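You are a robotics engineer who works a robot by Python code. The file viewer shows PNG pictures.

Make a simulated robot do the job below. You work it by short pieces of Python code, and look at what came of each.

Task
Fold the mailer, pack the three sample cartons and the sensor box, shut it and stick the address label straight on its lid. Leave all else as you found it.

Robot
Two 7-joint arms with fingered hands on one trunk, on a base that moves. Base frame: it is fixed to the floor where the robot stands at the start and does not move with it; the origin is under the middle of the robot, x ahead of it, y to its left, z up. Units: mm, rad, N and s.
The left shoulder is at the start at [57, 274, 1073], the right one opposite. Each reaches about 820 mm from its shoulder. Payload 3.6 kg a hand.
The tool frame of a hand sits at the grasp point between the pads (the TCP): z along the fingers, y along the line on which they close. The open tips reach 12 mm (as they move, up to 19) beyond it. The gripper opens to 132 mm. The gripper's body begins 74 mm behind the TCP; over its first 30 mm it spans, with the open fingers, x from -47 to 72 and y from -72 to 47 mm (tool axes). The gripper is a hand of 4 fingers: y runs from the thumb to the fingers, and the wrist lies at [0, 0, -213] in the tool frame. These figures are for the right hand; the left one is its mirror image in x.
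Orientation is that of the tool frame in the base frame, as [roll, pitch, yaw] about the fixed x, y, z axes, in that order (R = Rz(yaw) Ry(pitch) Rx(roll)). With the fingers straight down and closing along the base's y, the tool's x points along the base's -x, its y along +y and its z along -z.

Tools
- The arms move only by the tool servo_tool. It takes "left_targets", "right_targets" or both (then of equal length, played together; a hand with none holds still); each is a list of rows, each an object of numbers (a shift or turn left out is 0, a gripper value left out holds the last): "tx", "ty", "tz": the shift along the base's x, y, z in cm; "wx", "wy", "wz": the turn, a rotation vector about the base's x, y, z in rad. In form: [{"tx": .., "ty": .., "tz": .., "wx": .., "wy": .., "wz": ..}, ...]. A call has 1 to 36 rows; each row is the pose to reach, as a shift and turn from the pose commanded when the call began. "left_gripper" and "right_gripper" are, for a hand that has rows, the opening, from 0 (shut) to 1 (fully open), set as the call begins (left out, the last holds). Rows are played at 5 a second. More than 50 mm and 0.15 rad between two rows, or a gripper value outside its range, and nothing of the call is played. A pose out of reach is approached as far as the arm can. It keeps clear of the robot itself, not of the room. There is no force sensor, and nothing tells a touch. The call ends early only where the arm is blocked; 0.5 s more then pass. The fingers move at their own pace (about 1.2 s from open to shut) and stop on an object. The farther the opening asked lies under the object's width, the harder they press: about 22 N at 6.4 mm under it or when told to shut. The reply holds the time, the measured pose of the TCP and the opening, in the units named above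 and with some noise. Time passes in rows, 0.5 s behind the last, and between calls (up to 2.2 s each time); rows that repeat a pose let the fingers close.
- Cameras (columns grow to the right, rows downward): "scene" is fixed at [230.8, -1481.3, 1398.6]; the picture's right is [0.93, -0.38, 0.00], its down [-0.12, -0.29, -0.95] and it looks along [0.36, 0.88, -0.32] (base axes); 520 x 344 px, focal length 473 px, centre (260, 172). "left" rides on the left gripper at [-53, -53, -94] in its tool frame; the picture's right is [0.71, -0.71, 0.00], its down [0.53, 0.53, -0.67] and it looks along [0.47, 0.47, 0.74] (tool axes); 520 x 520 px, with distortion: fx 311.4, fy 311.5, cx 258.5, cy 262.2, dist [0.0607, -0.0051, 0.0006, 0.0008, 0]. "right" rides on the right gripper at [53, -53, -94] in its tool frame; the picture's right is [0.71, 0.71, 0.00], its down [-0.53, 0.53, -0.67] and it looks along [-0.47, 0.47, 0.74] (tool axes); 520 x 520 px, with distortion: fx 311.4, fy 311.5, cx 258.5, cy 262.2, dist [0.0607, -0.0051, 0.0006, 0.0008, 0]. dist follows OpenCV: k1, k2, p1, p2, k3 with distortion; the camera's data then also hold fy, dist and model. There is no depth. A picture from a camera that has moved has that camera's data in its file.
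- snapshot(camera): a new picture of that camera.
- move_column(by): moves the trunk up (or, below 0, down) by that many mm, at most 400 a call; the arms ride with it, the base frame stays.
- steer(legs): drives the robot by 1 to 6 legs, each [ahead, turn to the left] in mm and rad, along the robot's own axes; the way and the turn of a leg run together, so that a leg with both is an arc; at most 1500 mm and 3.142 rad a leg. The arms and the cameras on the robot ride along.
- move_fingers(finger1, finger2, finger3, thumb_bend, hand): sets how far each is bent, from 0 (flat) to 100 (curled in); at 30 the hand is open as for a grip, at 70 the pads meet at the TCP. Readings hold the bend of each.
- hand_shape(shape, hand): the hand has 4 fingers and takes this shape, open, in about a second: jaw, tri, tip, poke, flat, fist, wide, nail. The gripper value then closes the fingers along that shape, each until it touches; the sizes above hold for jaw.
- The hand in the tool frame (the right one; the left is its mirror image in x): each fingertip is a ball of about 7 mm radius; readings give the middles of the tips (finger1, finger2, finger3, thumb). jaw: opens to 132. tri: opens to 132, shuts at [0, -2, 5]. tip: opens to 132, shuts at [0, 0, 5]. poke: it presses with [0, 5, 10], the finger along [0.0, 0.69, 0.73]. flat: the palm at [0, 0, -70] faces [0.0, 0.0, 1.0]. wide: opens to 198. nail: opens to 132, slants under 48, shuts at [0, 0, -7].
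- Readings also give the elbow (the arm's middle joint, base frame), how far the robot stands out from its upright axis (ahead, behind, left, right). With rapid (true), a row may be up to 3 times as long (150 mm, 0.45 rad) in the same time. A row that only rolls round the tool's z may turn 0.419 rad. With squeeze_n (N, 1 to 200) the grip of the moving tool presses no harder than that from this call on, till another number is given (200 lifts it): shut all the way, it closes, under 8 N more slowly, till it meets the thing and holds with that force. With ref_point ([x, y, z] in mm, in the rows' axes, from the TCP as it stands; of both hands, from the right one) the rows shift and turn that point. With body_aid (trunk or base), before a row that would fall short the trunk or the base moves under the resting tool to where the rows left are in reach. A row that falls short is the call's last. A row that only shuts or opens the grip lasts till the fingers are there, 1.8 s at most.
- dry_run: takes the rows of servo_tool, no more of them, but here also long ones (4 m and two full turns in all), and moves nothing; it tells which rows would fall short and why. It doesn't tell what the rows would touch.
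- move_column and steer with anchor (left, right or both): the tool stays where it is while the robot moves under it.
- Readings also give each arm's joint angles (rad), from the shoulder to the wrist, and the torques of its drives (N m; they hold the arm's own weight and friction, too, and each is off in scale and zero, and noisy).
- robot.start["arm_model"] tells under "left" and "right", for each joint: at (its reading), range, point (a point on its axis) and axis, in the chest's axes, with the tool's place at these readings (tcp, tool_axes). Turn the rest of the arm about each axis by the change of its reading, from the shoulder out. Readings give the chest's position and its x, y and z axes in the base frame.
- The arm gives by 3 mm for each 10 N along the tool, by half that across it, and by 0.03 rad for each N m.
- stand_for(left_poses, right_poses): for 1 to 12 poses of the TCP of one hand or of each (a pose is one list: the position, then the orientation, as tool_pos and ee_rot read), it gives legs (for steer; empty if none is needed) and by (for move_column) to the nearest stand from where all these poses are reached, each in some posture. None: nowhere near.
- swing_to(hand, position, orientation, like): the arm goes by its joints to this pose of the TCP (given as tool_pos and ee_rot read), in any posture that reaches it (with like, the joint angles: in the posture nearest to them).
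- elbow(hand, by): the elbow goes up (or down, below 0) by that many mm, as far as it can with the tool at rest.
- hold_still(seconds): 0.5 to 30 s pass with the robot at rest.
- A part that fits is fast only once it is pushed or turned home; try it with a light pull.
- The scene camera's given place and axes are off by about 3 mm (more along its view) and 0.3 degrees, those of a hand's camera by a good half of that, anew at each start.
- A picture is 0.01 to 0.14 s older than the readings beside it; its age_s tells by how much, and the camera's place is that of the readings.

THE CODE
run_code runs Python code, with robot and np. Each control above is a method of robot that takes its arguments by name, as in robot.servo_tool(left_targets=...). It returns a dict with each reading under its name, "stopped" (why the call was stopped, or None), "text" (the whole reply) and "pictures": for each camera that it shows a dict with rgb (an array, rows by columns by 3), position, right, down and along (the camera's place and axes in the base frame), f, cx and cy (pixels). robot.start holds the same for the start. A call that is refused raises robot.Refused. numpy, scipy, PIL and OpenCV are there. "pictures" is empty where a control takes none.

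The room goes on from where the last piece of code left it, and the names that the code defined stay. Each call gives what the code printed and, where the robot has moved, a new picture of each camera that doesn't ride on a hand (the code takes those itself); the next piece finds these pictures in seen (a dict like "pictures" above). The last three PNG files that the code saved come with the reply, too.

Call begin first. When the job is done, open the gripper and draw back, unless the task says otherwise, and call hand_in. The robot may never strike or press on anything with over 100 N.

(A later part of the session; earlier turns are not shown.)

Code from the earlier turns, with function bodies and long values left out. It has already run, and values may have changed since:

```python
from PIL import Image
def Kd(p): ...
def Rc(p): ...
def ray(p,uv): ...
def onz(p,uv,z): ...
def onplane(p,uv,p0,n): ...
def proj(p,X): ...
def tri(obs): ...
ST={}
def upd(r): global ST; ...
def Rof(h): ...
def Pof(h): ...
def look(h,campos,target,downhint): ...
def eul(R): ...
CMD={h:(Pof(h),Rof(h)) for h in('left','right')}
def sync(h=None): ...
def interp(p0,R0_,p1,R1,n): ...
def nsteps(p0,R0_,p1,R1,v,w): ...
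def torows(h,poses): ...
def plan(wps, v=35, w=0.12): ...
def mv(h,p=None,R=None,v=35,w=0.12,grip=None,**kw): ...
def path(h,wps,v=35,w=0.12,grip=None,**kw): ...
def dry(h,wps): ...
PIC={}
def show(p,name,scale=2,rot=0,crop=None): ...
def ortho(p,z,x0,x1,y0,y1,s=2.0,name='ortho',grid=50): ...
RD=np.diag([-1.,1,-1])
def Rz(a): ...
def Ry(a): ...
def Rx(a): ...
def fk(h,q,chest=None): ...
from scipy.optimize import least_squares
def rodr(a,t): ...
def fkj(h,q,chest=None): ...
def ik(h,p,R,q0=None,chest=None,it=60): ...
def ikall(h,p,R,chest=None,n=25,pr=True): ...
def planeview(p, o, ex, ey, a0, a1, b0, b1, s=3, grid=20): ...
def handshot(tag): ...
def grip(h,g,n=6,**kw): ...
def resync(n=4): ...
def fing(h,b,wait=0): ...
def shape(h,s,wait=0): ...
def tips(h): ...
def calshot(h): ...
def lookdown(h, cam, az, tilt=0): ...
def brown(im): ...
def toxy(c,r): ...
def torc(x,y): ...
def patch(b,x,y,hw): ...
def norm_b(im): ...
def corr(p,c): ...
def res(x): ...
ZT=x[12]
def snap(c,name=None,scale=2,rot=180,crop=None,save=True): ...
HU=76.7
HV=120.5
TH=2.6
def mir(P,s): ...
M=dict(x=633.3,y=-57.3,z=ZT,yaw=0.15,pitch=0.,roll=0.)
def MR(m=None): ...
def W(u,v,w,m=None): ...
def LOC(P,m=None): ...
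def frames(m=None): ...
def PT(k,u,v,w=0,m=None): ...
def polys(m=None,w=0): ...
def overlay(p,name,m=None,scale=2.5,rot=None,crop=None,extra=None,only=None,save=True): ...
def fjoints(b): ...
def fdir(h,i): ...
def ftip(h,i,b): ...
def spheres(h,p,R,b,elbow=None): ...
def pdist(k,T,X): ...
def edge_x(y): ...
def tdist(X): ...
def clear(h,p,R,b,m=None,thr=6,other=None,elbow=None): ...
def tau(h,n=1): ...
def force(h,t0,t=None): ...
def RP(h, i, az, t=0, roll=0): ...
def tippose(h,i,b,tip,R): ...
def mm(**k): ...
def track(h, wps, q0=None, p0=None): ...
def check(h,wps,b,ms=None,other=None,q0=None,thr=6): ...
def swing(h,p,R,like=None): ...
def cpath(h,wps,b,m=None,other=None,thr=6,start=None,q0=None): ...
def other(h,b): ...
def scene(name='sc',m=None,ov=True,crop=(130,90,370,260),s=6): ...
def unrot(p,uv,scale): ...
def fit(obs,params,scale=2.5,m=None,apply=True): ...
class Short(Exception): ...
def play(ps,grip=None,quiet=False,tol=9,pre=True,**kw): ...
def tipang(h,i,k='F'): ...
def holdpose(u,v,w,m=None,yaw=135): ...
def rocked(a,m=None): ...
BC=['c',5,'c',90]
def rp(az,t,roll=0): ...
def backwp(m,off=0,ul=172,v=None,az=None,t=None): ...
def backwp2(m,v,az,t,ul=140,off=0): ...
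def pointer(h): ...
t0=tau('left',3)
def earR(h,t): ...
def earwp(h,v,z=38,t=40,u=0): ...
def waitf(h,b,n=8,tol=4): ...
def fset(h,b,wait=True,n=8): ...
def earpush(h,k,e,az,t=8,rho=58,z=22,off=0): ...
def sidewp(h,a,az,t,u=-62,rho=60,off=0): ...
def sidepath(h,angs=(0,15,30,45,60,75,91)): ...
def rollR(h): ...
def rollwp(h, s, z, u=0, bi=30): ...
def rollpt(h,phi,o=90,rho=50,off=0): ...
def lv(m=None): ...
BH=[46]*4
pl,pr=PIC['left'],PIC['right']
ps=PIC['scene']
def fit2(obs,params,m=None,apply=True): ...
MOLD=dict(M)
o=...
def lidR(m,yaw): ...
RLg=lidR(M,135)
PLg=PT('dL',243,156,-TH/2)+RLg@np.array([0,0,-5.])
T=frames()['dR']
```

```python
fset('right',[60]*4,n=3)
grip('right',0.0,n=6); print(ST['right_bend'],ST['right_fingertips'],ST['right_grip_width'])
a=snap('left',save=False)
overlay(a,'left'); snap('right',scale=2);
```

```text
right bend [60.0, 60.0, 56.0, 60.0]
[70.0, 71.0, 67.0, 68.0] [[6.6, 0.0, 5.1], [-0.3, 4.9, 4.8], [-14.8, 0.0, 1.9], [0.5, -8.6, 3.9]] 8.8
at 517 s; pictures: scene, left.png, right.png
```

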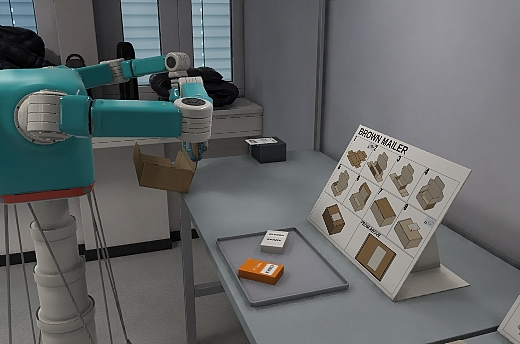

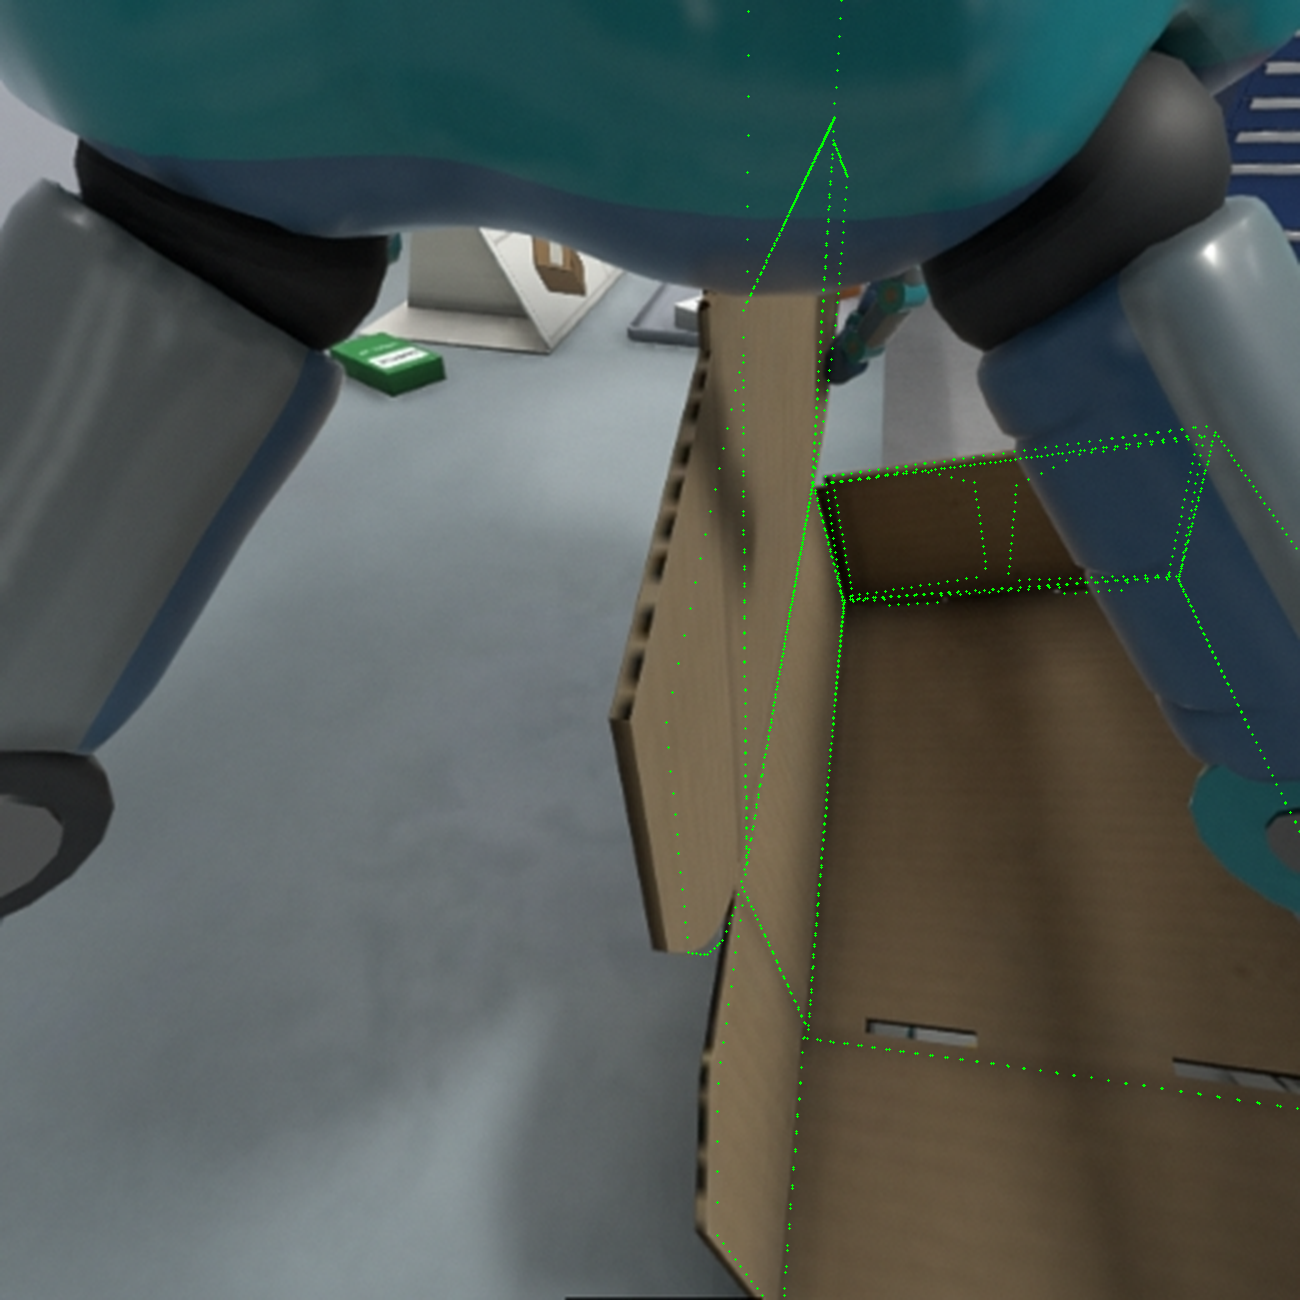

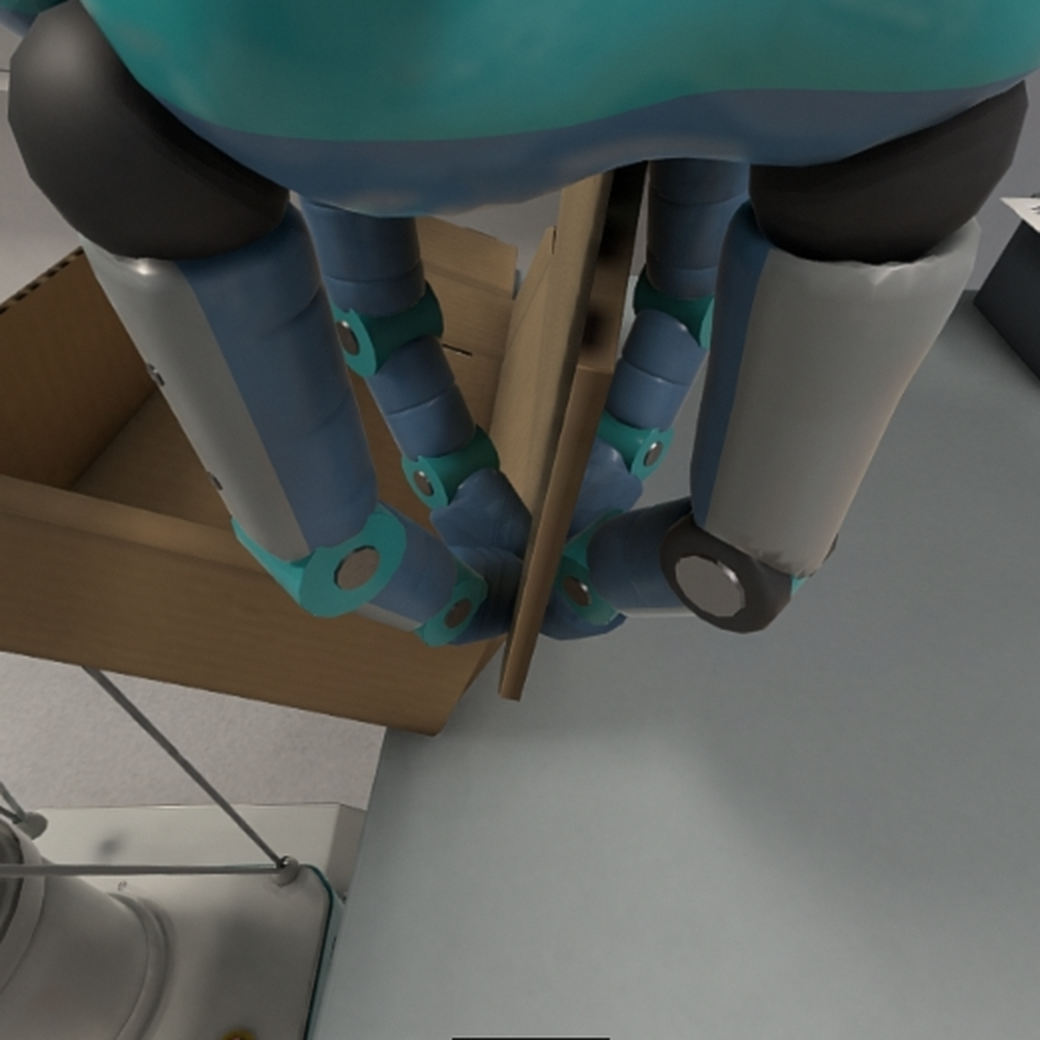

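```python
PLg=PLg+[5,1,0]
mv('left',PLg,RLg,v=8)
fset('left',[56]*4,n=4)
grip('left',0.0,n=6); print(ST['left_bend'],ST['left_fingertips'],ST['left_grip_width'])
resync(1)
G0={h:CMD[h] for h in CMD}
play(plan({h:[(G0[h][0]+[4,0,3],None),(G0[h][0]+[65,0,3],None)] for h in CMD},v=6))
scene(m=mm(x=M['x']+65),crop=(100,40,300,240),s=5); snap('left',scale=2);
```

```text
left at [ 608.4  205.  1018.5] err [ 0.1 -0.7  0.5] rerr [ 0. -3.  1.] w 195.9 [1.3, 1.0, -1.0, 1.7, 1.7, -1.7, -1.5]
left bend [52.0, 52.0, 52.0, 56.0]
[70.0, 70.0, 70.0, 68.0] [[-6.8, 0.1, 5.7], [-0.2, 6.7, 4.7], [8.2, -0.2, 4.7], [0.0, -8.2, 3.6]] 5.7
left shift [ 0.1 -1.1  0.7] sd [0. 0. 0.]
right shift [ 2.   0.  -1.6] sd [0. 0. 0.]
left at [ 672.9  205.8 1021.1] err [-0.5  1.2 -0.6] rerr [ 0. -0.  0.] w 5.6 [1.4, 0.9, -1.1, 1.4, 1.6, -1.8, -1.7]
right at [643.5 -86.4 982.8] err [-1.   0.2  0.2] rerr [-2. -2. -0.] w 8.9 [1.5, 0.4, -1.1, 1.3, 1.4, -1.6, -1.2]
at 528 s; pictures: scene, sc.png, left.png
```

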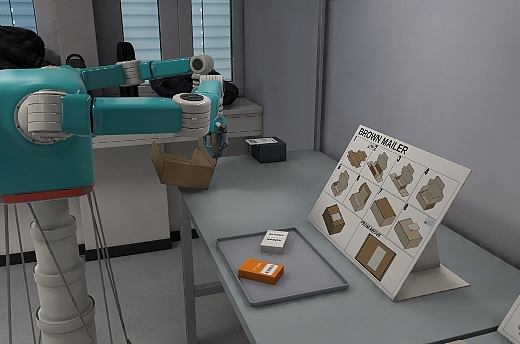

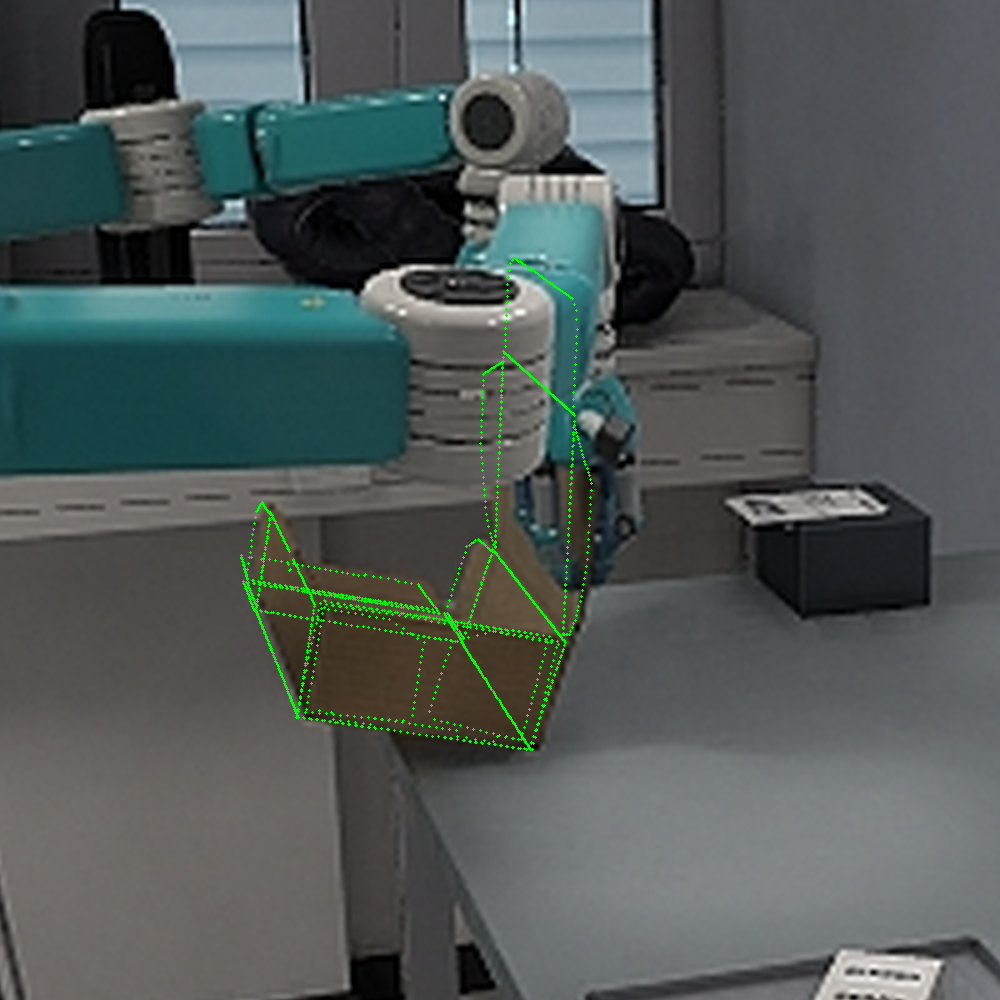

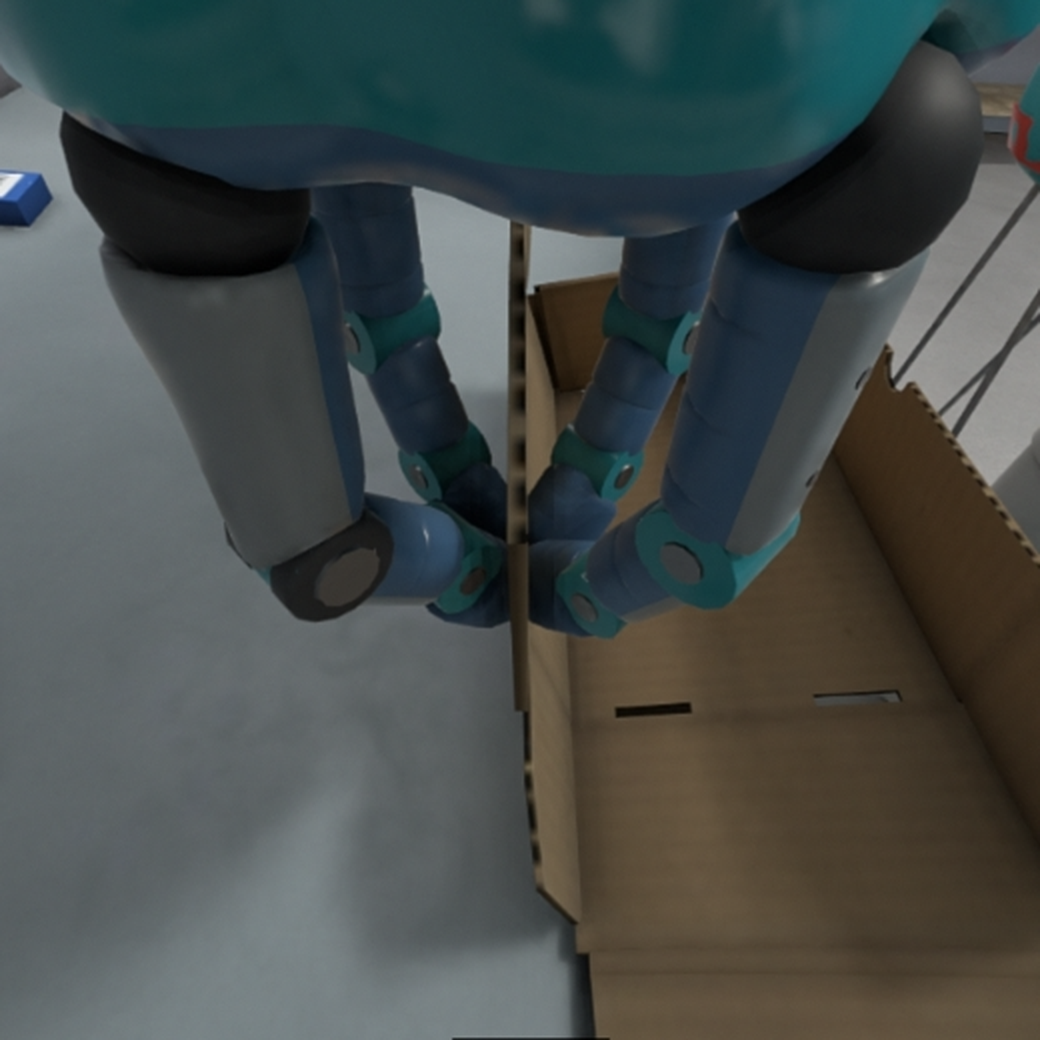

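```python
M.update(x=M['x']+66,z=M['z']+2,lid=13.5,dR=0,dL=0)
def carry(m0,m1,k='lid',base=None):
    R0_,t0_=frames(m0)[k]; R1,t1=frames(m1)[k]; D=R1@R0_.T
    return {h:(D@(base[h][0]-t0_)+t1,D@base[h][1]) for h in base}
G1={h:CMD[h] for h in CMD}
MT=mm(x=586,y=-52,z=ZT,yaw=0,pitch=0,roll=0)
Mmid=mm(x=583,y=-52,yaw=0,z=M['z']+2)
w1=carry(M,Mmid,base=G1); w2=carry(M,MT,base=G1)
print(w1,w2)
play(plan({h:[w1[h],w2[h]] for h in CMD},v=12,w=0.04))
M.update(MT)
scene(crop=(100,40,300,240),s=5); overlay(snap('left',save=False),'left',scale=2); overlay(snap('right',save=False),'right',scale=2);
```

```text
{'left': (array([ 695.1,  104.2, 1023.7]), array([[ 0.7, -0.7, -0.1],
       [-0.7, -0.7, -0. ],
       [-0.1,  0.1, -1. ]])), 'right': (array([ 685. , -188.3,  984.6]), array([[-0.7, -0.8,  0. ],
       [-0.8,  0.7,  0. ],
       [-0. ,  0. , -1. ]]))} {'left': (array([ 656.3,  104.2, 1023.5]), array([[ 0.7, -0.7,  0.2],
       [-0.7, -0.7, -0. ],
       [ 0.1, -0.1, -1. ]])), 'right': (array([ 656.6, -188.3,  983.1]), array([[-0.6, -0.7,  0.3],
       [-0.8,  0.7,  0. ],
       [-0.2, -0.2, -1. ]]))}
left at [ 656.   104.8 1022.6] err [-0.3  0.6 -0.9] rerr [ 2. -2.  3.] w 5.6 [1.4, 0.8, -1.1, 1.7, 1.4, -1.6, -1.2]
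right at [ 656.5 -188.9  983.8] err [-0.1 -0.6  0.7] rerr [ 4.  9. -6.] w 8.6 [1.3, 0.7, -1.1, 1.8, 1.2, -1.5, -1.2]
at 532 s; pictures: scene, sc.png, left.png, right.png
```

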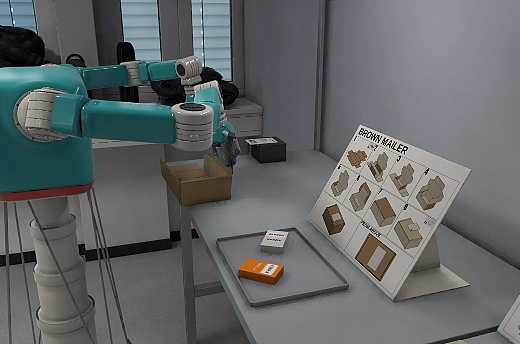

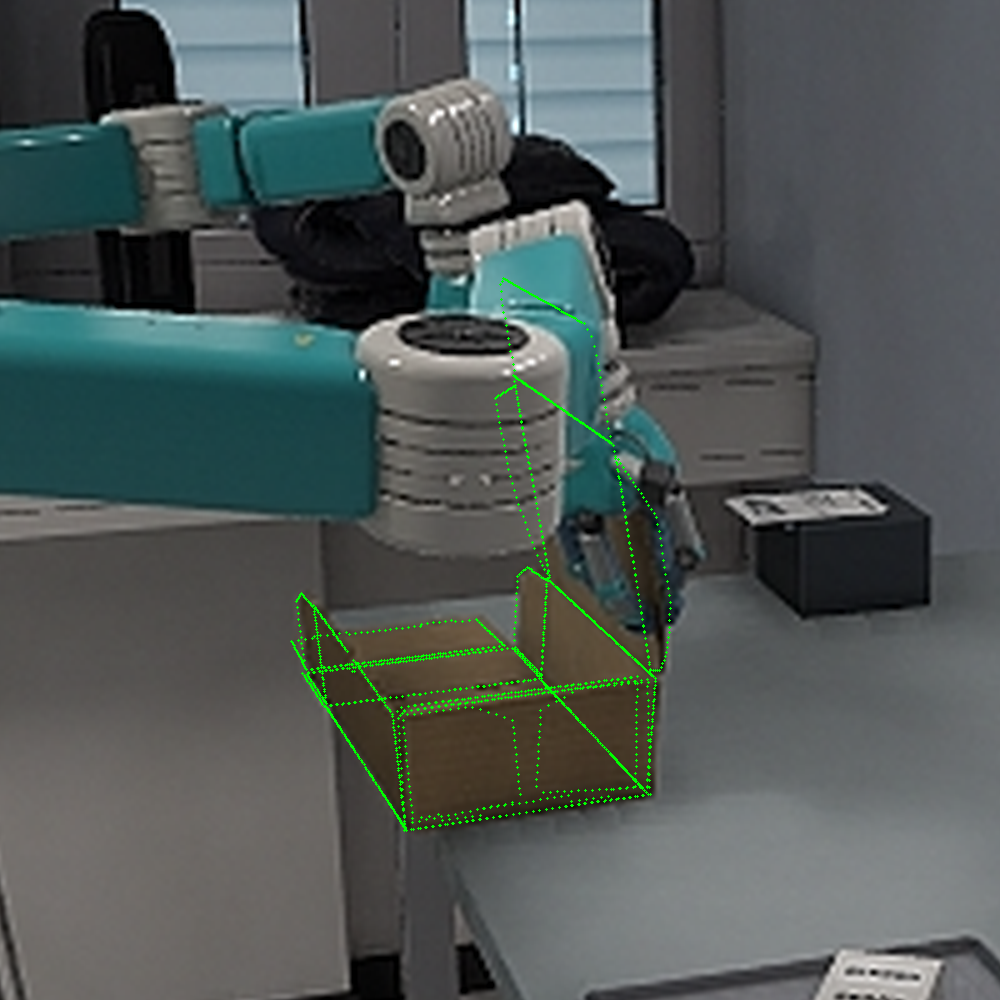

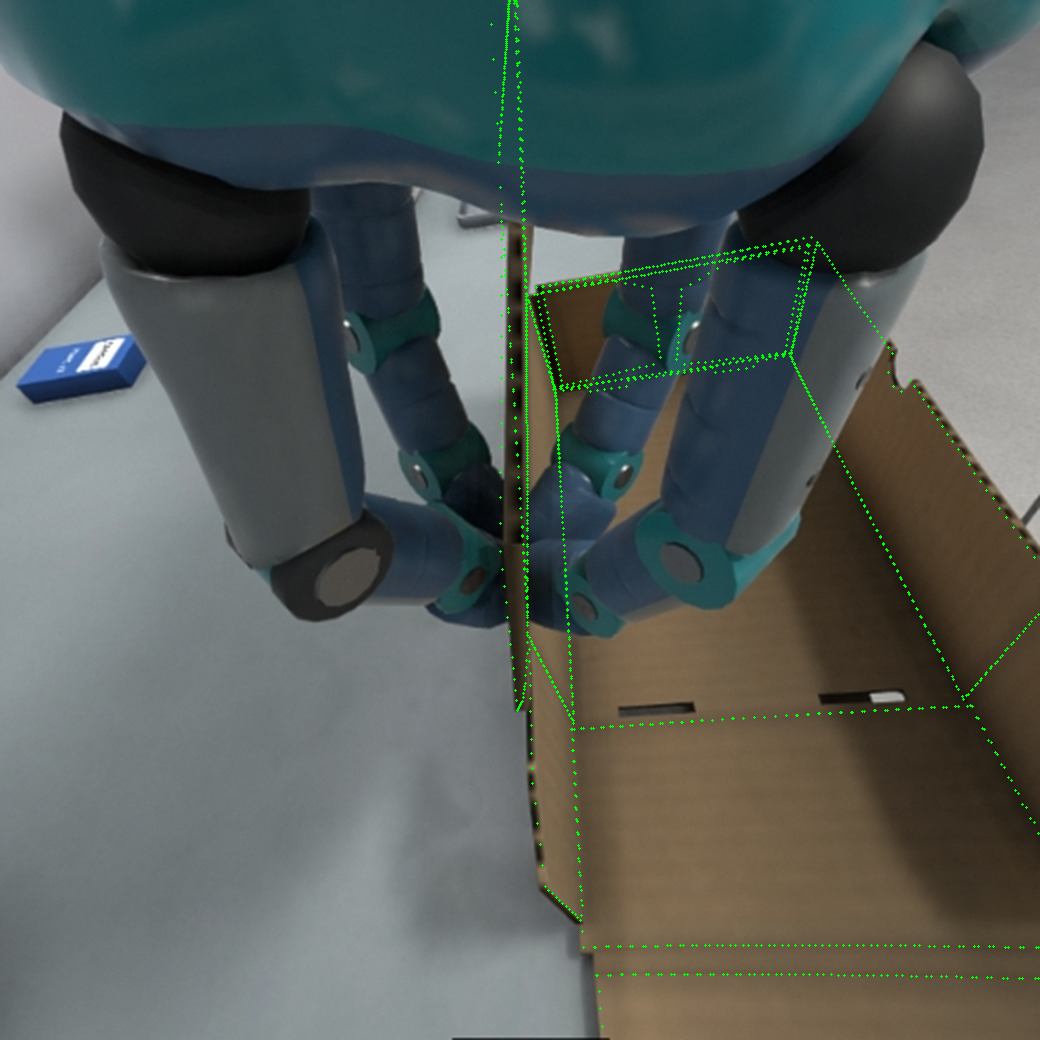

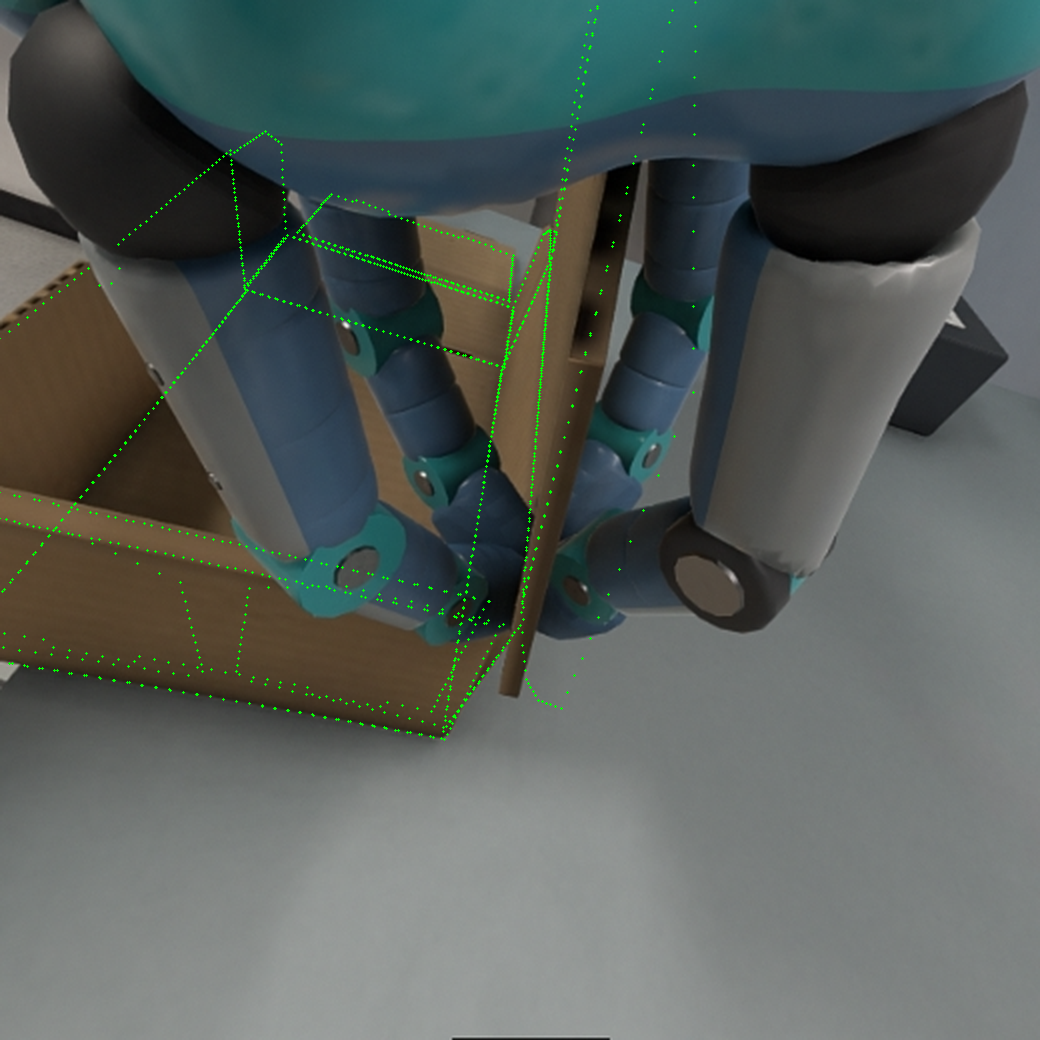

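```python
def curb(h):
    out=[]
    for b,t in zip(ST[h+'_bend'],ST[h+'_fingertips']):
        out.append('c' if (70<b<85 and t[2]<-20) else float(b))
    return out
def OH(h): return 'left' if h=='right' else 'right'
def go(h,wps,v=30,w=0.12,allow=(),lim=2,m=None,b=None,**kw):
    cur=CMD[h]; ww=[]
    for p,R in wps:
        cur=(cur[0] if p is None else np.array(p,float),cur[1] if R is None else R); ww.append(cur)
    bad=cpath(h,ww,b or curb(h),m,other(OH(h),curb(OH(h))),thr=8)
    bad={k:d for k,d in bad.items() if d<(12 if k[1].startswith('HAND') else lim) and not any(k[1].startswith(a) for a in allow)}
    if bad: print('NOT MOVED',bad); raise Short()
    return path(h,ww,v=v,w=w,**kw)
fset('right',[46]*4,n=4)
p0=CMD['right'][0]
go('right',[(p0+[0,-25,4],None),(p0+[0,-110,8],None)],v=12,allow=('lid/palm','tuck/palm','dR/palm','tuck/wr'))
go('right',[(W(-25,-240,130),rollR('right')),(W(-22,-35,125),None),(W(-12,-35,24),None)],v=22)
t0=tau('right',3)
mv('right',W(-12,-35,6),v=4); print(force('right',t0),ST['right_bend'])
overlay(snap('right',save=False),'right',scale=2); scene(crop=(130,50,300,240),s=5);
```

```text
right bend [49.0, 49.0, 44.0, 47.0]
clear: {(0, 'lid/palm'): -2.0, (0, 'tuck/palm'): 3.0, (0, 'dR/palm'): -2.0, (0, 'dR/f2.0'): -1.0, (1, 'dR/f2.0'): 1.0} ik err [0, 0]
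NOT MOVED {(0, 'dR/f2.0'): -1.0, (1, 'dR/f2.0'): 1.0}
Traceback (most recent call last):
  File "code84", line 18, in <module>
    go('right',[(p0+[0,-25,4],None),(p0+[0,-110,8],None)],v=12,allow=('lid/palm','tuck/palm','dR/palm','tuck/wr'))
    ~~^^^^^^^^^^^^^^^^^^^^^^^^^^^^^^^^^^^^^^^^^^^^^^^^^^^^^^^^^^^^^^^^^^^^^^^^^^^^^^^^^^^^^^^^^^^^^^^^^^^^^^^^^^^^
  File "code84", line 14, in go
    if bad: print('NOT MOVED',bad); raise Short()
                                    ^^^^^^^^^^^^^
Short
at 534 s; pictures: scene
```

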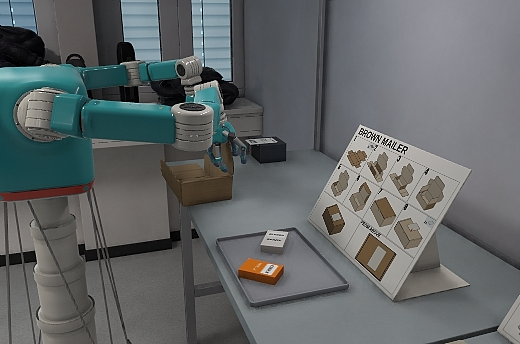

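```python
go('right',[(p0+[4,-25,4],None),(p0+[6,-110,8],None)],v=12,allow=('lid/palm','tuck/palm','dR/palm','tuck/wr','dR/f2.0'))
go('right',[(W(-25,-240,130),rollR('right')),(W(-22,-35,125),None),(W(-12,-35,24),None)],v=22)
t0=tau('right',3)
mv('right',W(-12,-35,6),v=4); print(force('right',t0),ST['right_bend'])
overlay(snap('right',save=False),'right',scale=2); scene(crop=(130,50,300,240),s=5);
```

```text
clear: {(0, 'lid/palm'): -2.0, (0, 'tuck/palm'): 3.0, (0, 'dR/palm'): -2.0, (0, 'dR/f2.0'): 3.0, (1, 'dR/f2.0'): 5.0} ik err [0, 0]
right at [ 661.6 -299.5  990.1] err [-1.  -1.2 -1. ] rerr [-2.  2. -4.] w 50.0 [1.2, 1.0, -1.0, 1.8, 1.3, -1.5, -1.4]
clear: {} ik err [0, 0, 0]
right at [572.  -87.4 877. ] err [-2.  -0.4  0.3] rerr [-4.  9.  2.] w 50.0 [1.3, 0.4, -1.3, 1.6, 1.3, -1.5, -1.0]
right at [572.9 -88.  865.5] err [-1.1 -1.   6.8] rerr [5. 0. 1.] w 50.4 [1.3, 0.4, -1.3, 1.5, 1.3, -1.5, -1.0]
[-1.  -1.8 16.7] [46.0, 46.0, 47.0, 46.0]
at 543 s; pictures: scene, right.png, sc.png
```

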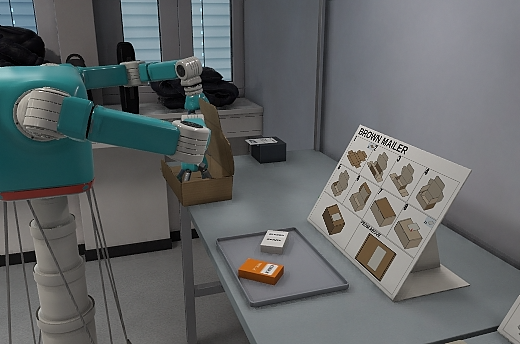

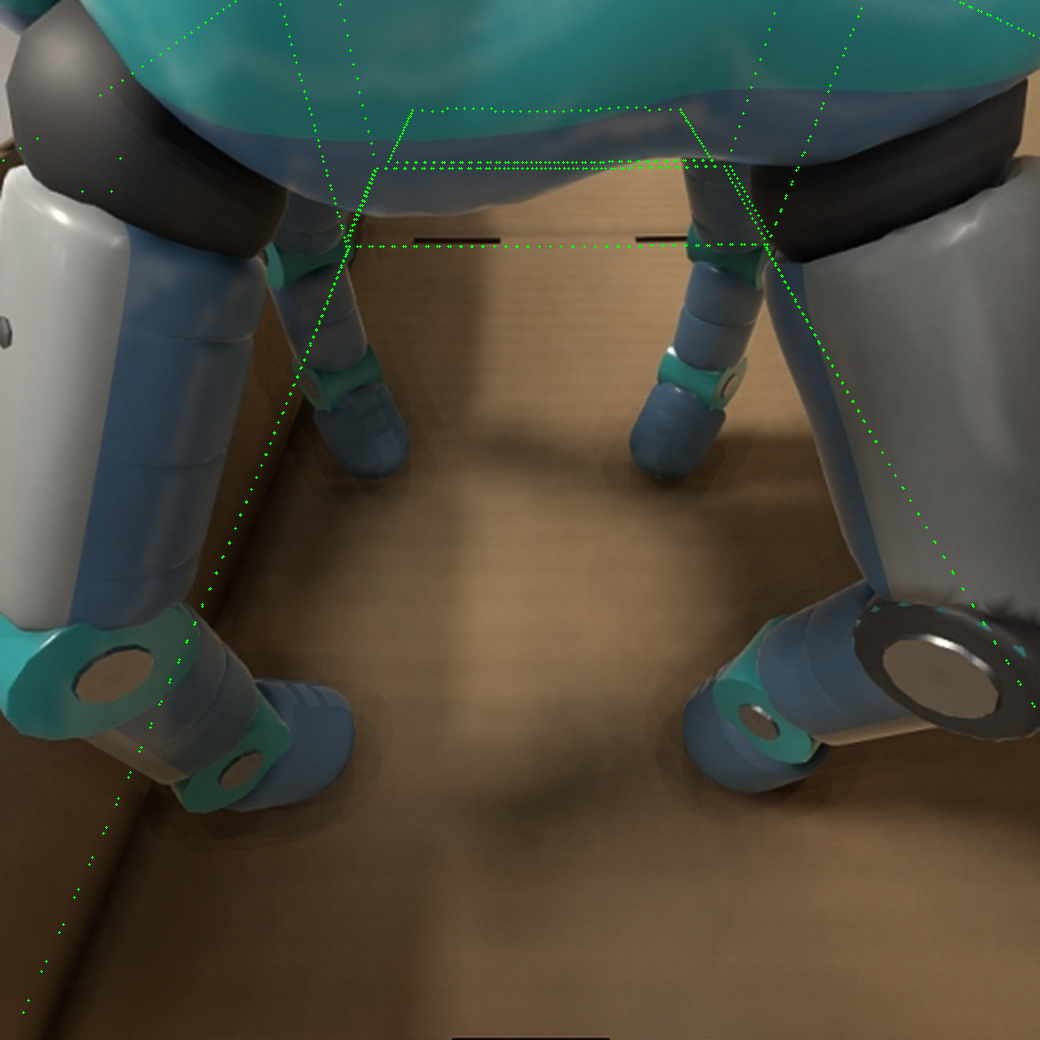

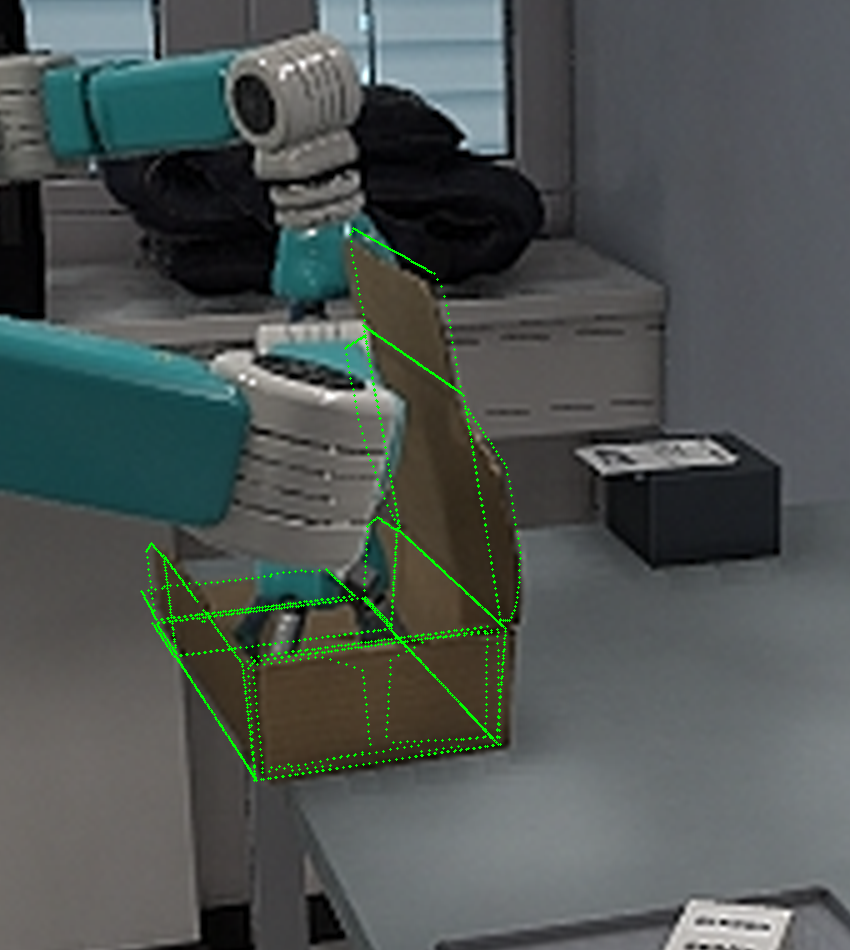

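```python
M.update(x=590,y=-50)
fset('left',[40]*4,n=4)
p0=CMD['left'][0]
go('left',[(p0+[0,30,4],None),(p0+[0,110,8],None)],v=12,allow=('tuck/palm',))
VL=lookdown('left',[610,340,1110],275,-10)
go('left',[VL],b=[0]*4); shape('left','wide',1.5)
overlay(snap('left',save=False),'left');
```

```text
left bend [41.0, 41.0, 41.0, 42.0]
clear: {} ik err [0, 0]
left at [ 655.6  216.1 1030.3] err [-0.7  1.9 -1.2] rerr [-2. -6.  1.] w 63.8 [1.3, 1.1, -1.0, 1.7, 1.5, -1.6, -1.4]
clear: {} ik err [0]
left at [ 615.4  252.3 1030. ] err [-0.9  2.3 -1.7] rerr [-3. -8. -0.] w 63.8 [1.2, 1.2, -0.9, 1.7, 1.7, -1.6, -1.5]
at 551 s; pictures: scene, left.png
```

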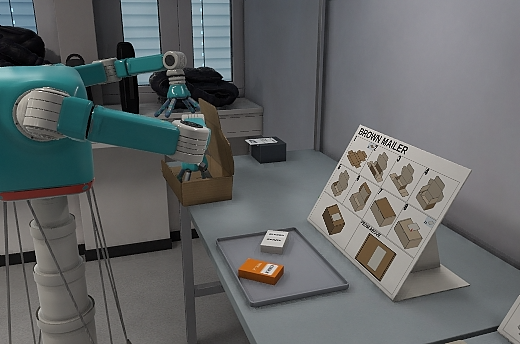

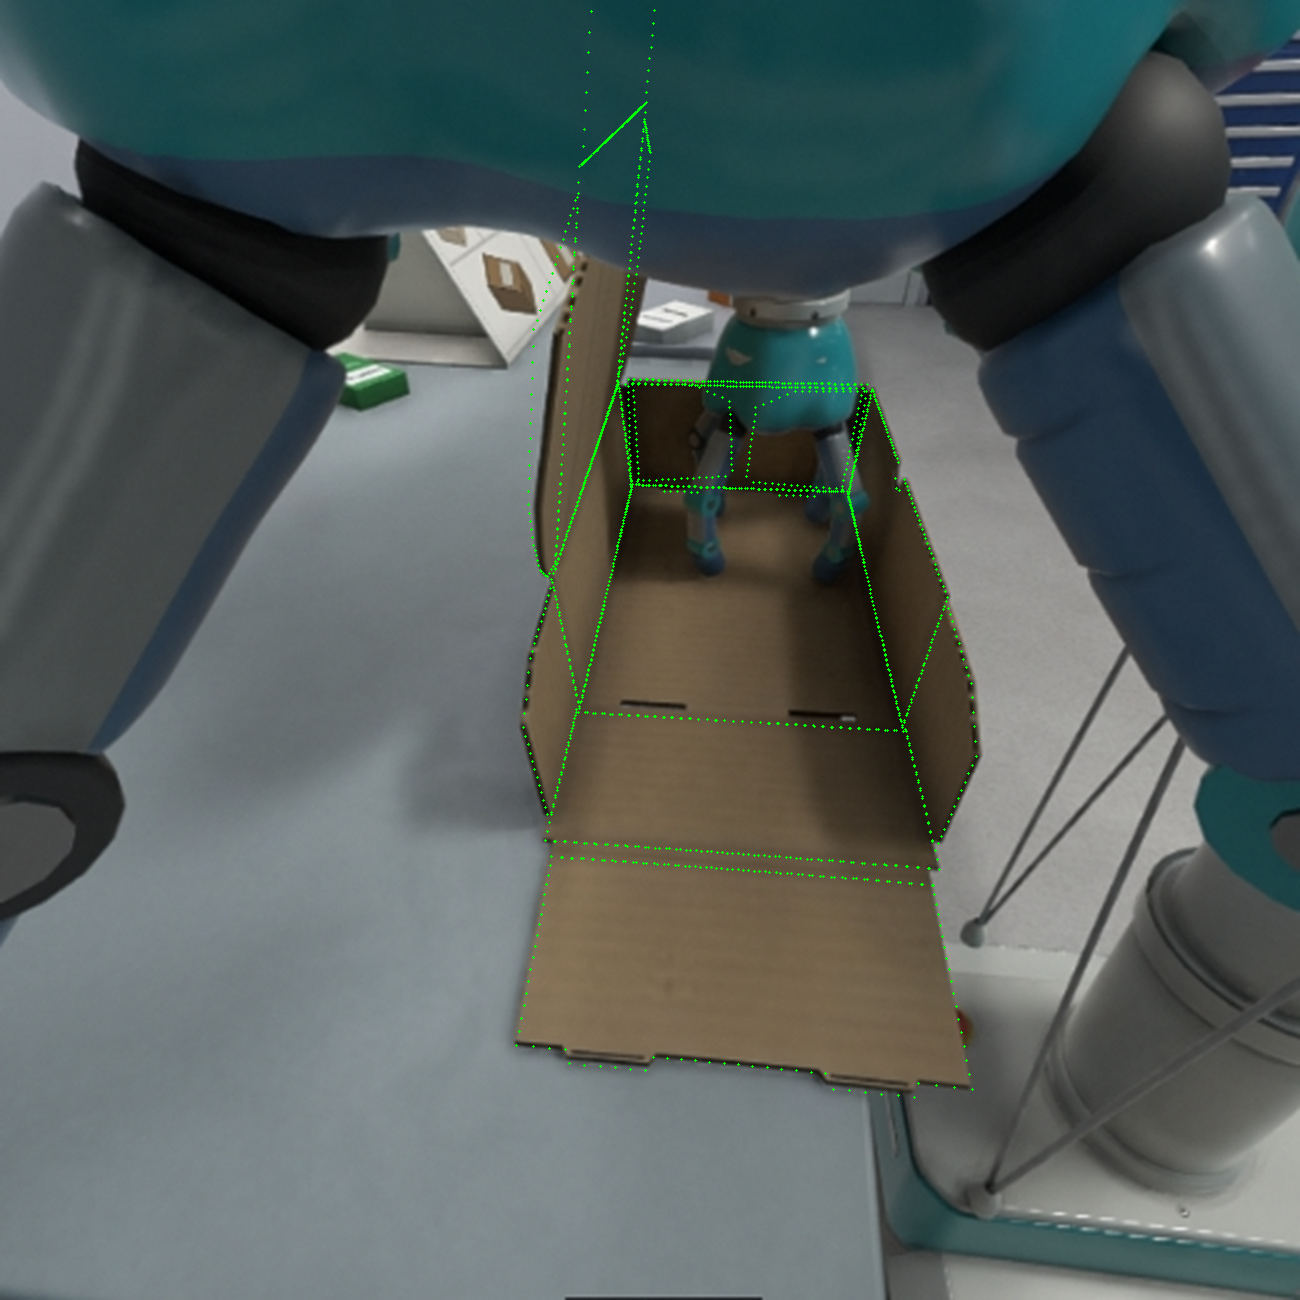

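```python
M.update(lid=17)
def lp(az,t): return RP('left',1,az+M['yaw'],t)
ms=[mm(lid=a) for a in (17,17,0,-16,-32)]
lw=[tippose('left',1,5,PT('lid',262,70,7.3+o,m),lp(-40,18)) for m,o in zip(ms,(20,0,0,0,0))]
lpre=[(VL[0]+[-70,10,20],lp(-60,12)),(lw[0][0]+[-30,60,0],lw[0][1])]
oth=other('right',BH)
check('left',lpre+lw,BC,[M,M]+ms,oth,thr=10)
cpath('left',lpre+lw[:1],BC,None,oth)
dry('left',lpre+lw);
```

```text
0 [ 546.3  260.  1051.7] e0 [1.3, 1.5, -1.0, 2.1, 1.8, -1.4, -0.2] []
1 [526.3 136.8 989.6] e0 [1.3, 1.2, -1.2, 2.3, 1.4, -1.3, 0.7] []
2 [556.3  76.8 989.6] e0 [1.4, 1.0, -1.2, 2.2, 1.4, -1.3, 0.8] []
3 [575.9  76.8 993.6] e0 [1.4, 1.0, -1.2, 2.1, 1.4, -1.3, 0.7] ['lid/f1.3 -0']
4 [608.4  76.8 997.8] e0 [1.4, 0.9, -1.2, 2.0, 1.4, -1.3, 0.6] ['lid/f1.3 -0']
5 [638.8  76.8 993. ] e0 [1.4, 0.9, -1.2, 1.8, 1.4, -1.3, 0.5] ['lid/f1.3 0']
6 [666.7  76.8 979.9] e0 [1.4, 0.9, -1.3, 1.7, 1.4, -1.2, 0.4] ['lid/f1.3 0']
clear: {} ik err [0, 0, 0]
every row is in reach
left fingertips at the last pose, as now bent (base frame): [[595.0, 2.0, 996.0], [738.0, 18.0, 1027.0], [729.0, 161.0, 996.0], [586.0, 145.0, 964.0]]
at 551 s; pictures: scene
```

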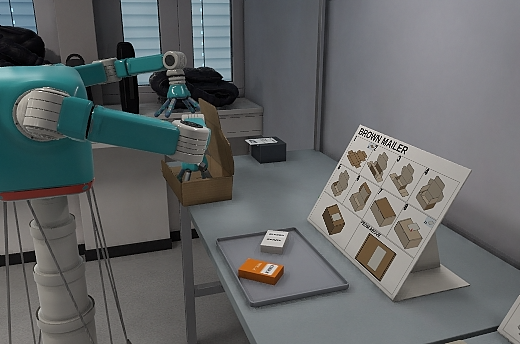

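```python
go('left',lpre[:1]); pointer('left')
go('left',lpre[1:]+lw[:1],b=BC)
path('left',lw[1:4],v=10); print(ST['left_bend'],force('right',t0))
a=overlay(snap('scene',save=False),'sc',ms[3],scale=5,crop=(140,70,300,230),save=False)
path('left',lw[4:],v=8); print(ST['left_bend'],force('right',t0))
b=overlay(snap('scene',save=False),'sc',ms[4],scale=5,crop=(140,70,300,230),save=False)
Image.fromarray(np.hstack([a,b])).save('sc.png')
```

```text
clear: {} ik err [0]
left at [ 546.   261.2 1051.1] err [-0.3  1.2 -0.6] rerr [ 5. -1.  5.] w 196.1 [1.2, 1.5, -0.9, 2.1, 1.8, -1.4, -0.2]
[77.0, 23.0, 76.0, 91.0] [[-19.2, -0.1, -27.1], [-0.4, 79.8, -2.9], [19.9, -0.1, -26.7], [-0.6, 16.4, -18.2]]
clear: {} ik err [0, 0]
left at [557.4  77.2 989.3] err [ 1.1  0.4 -0.3] rerr [9. 3. 0.] w 12.8 [1.3, 0.9, -1.1, 2.2, 1.3, -1.4, 0.7]
left at [639.4  78.1 991.8] err [ 0.6  1.3 -1.2] rerr [ 6. -0. -1.] w 12.8 [1.3, 0.9, -1.1, 1.8, 1.4, -1.4, 0.5]
[77.0, 0.0, 76.0, 91.0] [-2.4  0.5 16. ]
left at [664.5  78.8 978.1] err [-2.2  2.  -1.8] rerr [ 5. -2. -4.] w 12.8 [1.3, 0.8, -1.1, 1.7, 1.3, -1.4, 0.4]
[77.0, 0.0, 76.0, 91.0] [-1.7  0.4 14.4]
at 567 s; pictures: scene, sc.png
```

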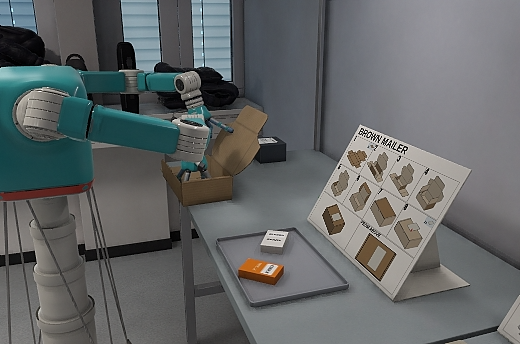

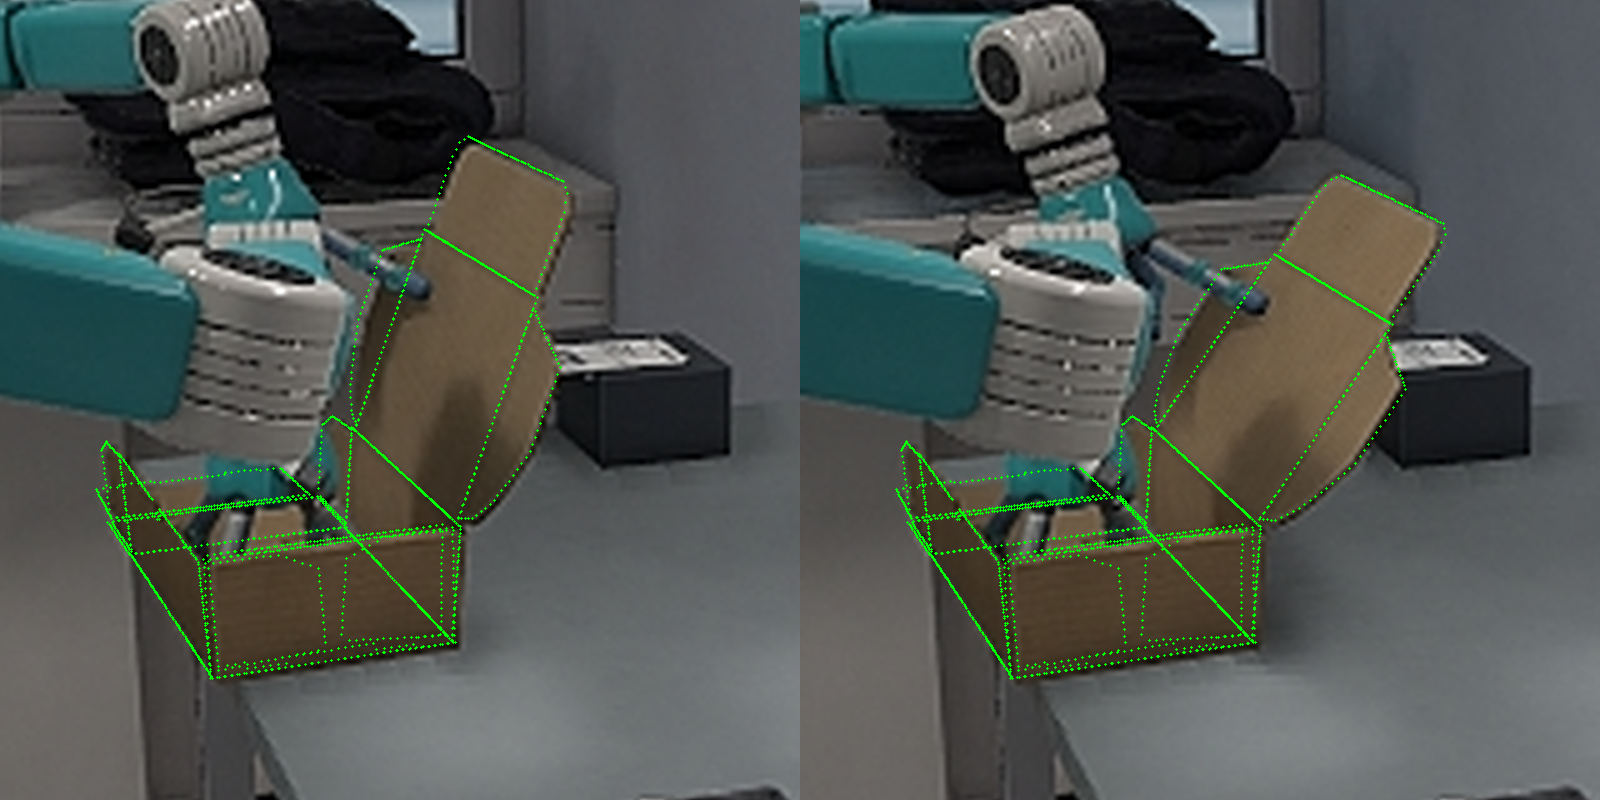

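```python
upd(robot.hold_still(seconds=10))
path('left',lw[-2::-1][:3]+lpre[::-1],v=20)
M.update(lid=-8)
scene(crop=(140,70,300,230),s=5)
es=[0,0,20,40,60,80,100,114]
ewF=[earpush('left','eFL',0,-78,off=10)]+[earpush('left','eFL',e,-np.interp(e,[0,116],[78,95])) for e in es[1:]]
ewB=[earpush('left','eBL',0,-102,off=14)]+[earpush('left','eBL',e,-np.interp(e,[0,116],[102,85])) for e in es[1:]]
preB=[(ewB[0][0]+[0,60,80],ewB[0][1]),(ewB[0][0]+[0,45,5],ewB[0][1])]
check('left',preB+ewB,BC,[M,M]+[mm(eBL=e,B=90) for e in es],oth,thr=8)
cpath('left',preB+ewB[:1],BC,None,oth)
preF=[(ewF[0][0]+[0,45,20],ewF[0][1])]
check('left',preF+ewF,BC,[M]+[mm(eFL=e,F=90,eBL=87) for e in es],oth,thr=8)
dry('left',preB+ewB+preF+ewF);
```

```text
left at [ 545.5  260.8 1050.4] err [-0.8  0.8 -1.3] rerr [2. 1. 2.] w 12.8 [1.1, 1.5, -0.9, 2.1, 1.8, -1.5, -0.2]
0 [708.8 277.4 930.5] e0 [1.2, 0.9, -1.1, 1.1, 1.6, -1.5, -1.4] []
1 [708.8 262.4 855.5] e0 [1.2, 0.8, -1.2, 1.1, 1.6, -1.4, -1.4] []
2 [708.8 217.4 850.5] e0 [1.2, 0.8, -1.2, 1.1, 1.6, -1.3, -1.3] []
3 [694.8 217.4 850.5] e0 [1.2, 0.8, -1.2, 1.2, 1.6, -1.3, -1.2] ['eBL/f1.2 -0']
4 [669.7 217.7 850.5] e0 [1.1, 0.9, -1.2, 1.3, 1.6, -1.3, -1.1] ['eBL/f1.3 0']
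5 [646.  210.8 850.5] e0 [1.1, 0.9, -1.2, 1.5, 1.5, -1.3, -1.0] ['eBL/f1.3 0']
6 [626.  197.7 850.5] e0 [1.1, 1.0, -1.2, 1.6, 1.5, -1.3, -0.8] ['eBL/f1.3 -0']
7 [611.5 180.  850.5] e0 [1.1, 1.0, -1.3, 1.7, 1.5, -1.3, -0.7] ['eBL/f1.3 -0']
8 [603.7 159.7 850.5] e0 [1.1, 0.9, -1.3, 1.7, 1.4, -1.3, -0.5] ['eBL/f1.3 -0']
9 [602.5 145.4 850.5] e0 [1.1, 0.9, -1.3, 1.7, 1.4, -1.3, -0.5] ['eBL/f1.3 -0']
clear: {} ik err [0, 0, 0]
0 [475.2 262.4 870.5] e0 [0.8, 1.4, -1.1, 2.2, 1.4, -1.2, -0.4] []
1 [475.2 217.4 850.5] e0 [0.8, 1.3, -1.2, 2.2, 1.3, -1.2, -0.2] []
2 [485.2 217.4 850.5] e0 [0.8, 1.3, -1.2, 2.2, 1.3, -1.2, -0.2] ['eFL/f1.2 -0']
3 [510.3 217.7 850.5] e0 [0.9, 1.2, -1.2, 2.1, 1.3, -1.2, -0.3] ['eFL/f1.3 -0']
4 [534.  210.8 850.5] e0 [0.9, 1.2, -1.2, 2.0, 1.4, -1.2, -0.4] ['eFL/f1.3 0']
5 [554.  197.7 850.5] e0 [1.0, 1.1, -1.2, 1.9, 1.4, -1.3, -0.5] ['eFL/f1.3 -0']
6 [568.5 180.  850.5] e0 [1.0, 1.0, -1.2, 1.9, 1.4, -1.3, -0.6] ['eFL/f1.3 -0']
7 [576.3 159.7 850.5] e0 [1.0, 1.0, -1.2, 1.8, 1.4, -1.3, -0.6] ['eFL/f1.3 -0']
8 [577.5 145.4 850.5] e0 [1.1, 0.9, -1.2, 1.8, 1.4, -1.3, -0.6] ['eFL/f1.3 -0']
every row is in reach
left fingertips at the last pose, as now bent (base frame): [[559.0, 152.0, 876.0], [569.0, 49.0, 876.0], [597.0, 148.0, 876.0], [576.0, 132.0, 870.0]]
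at 581 s; pictures: scene, sc.png
```

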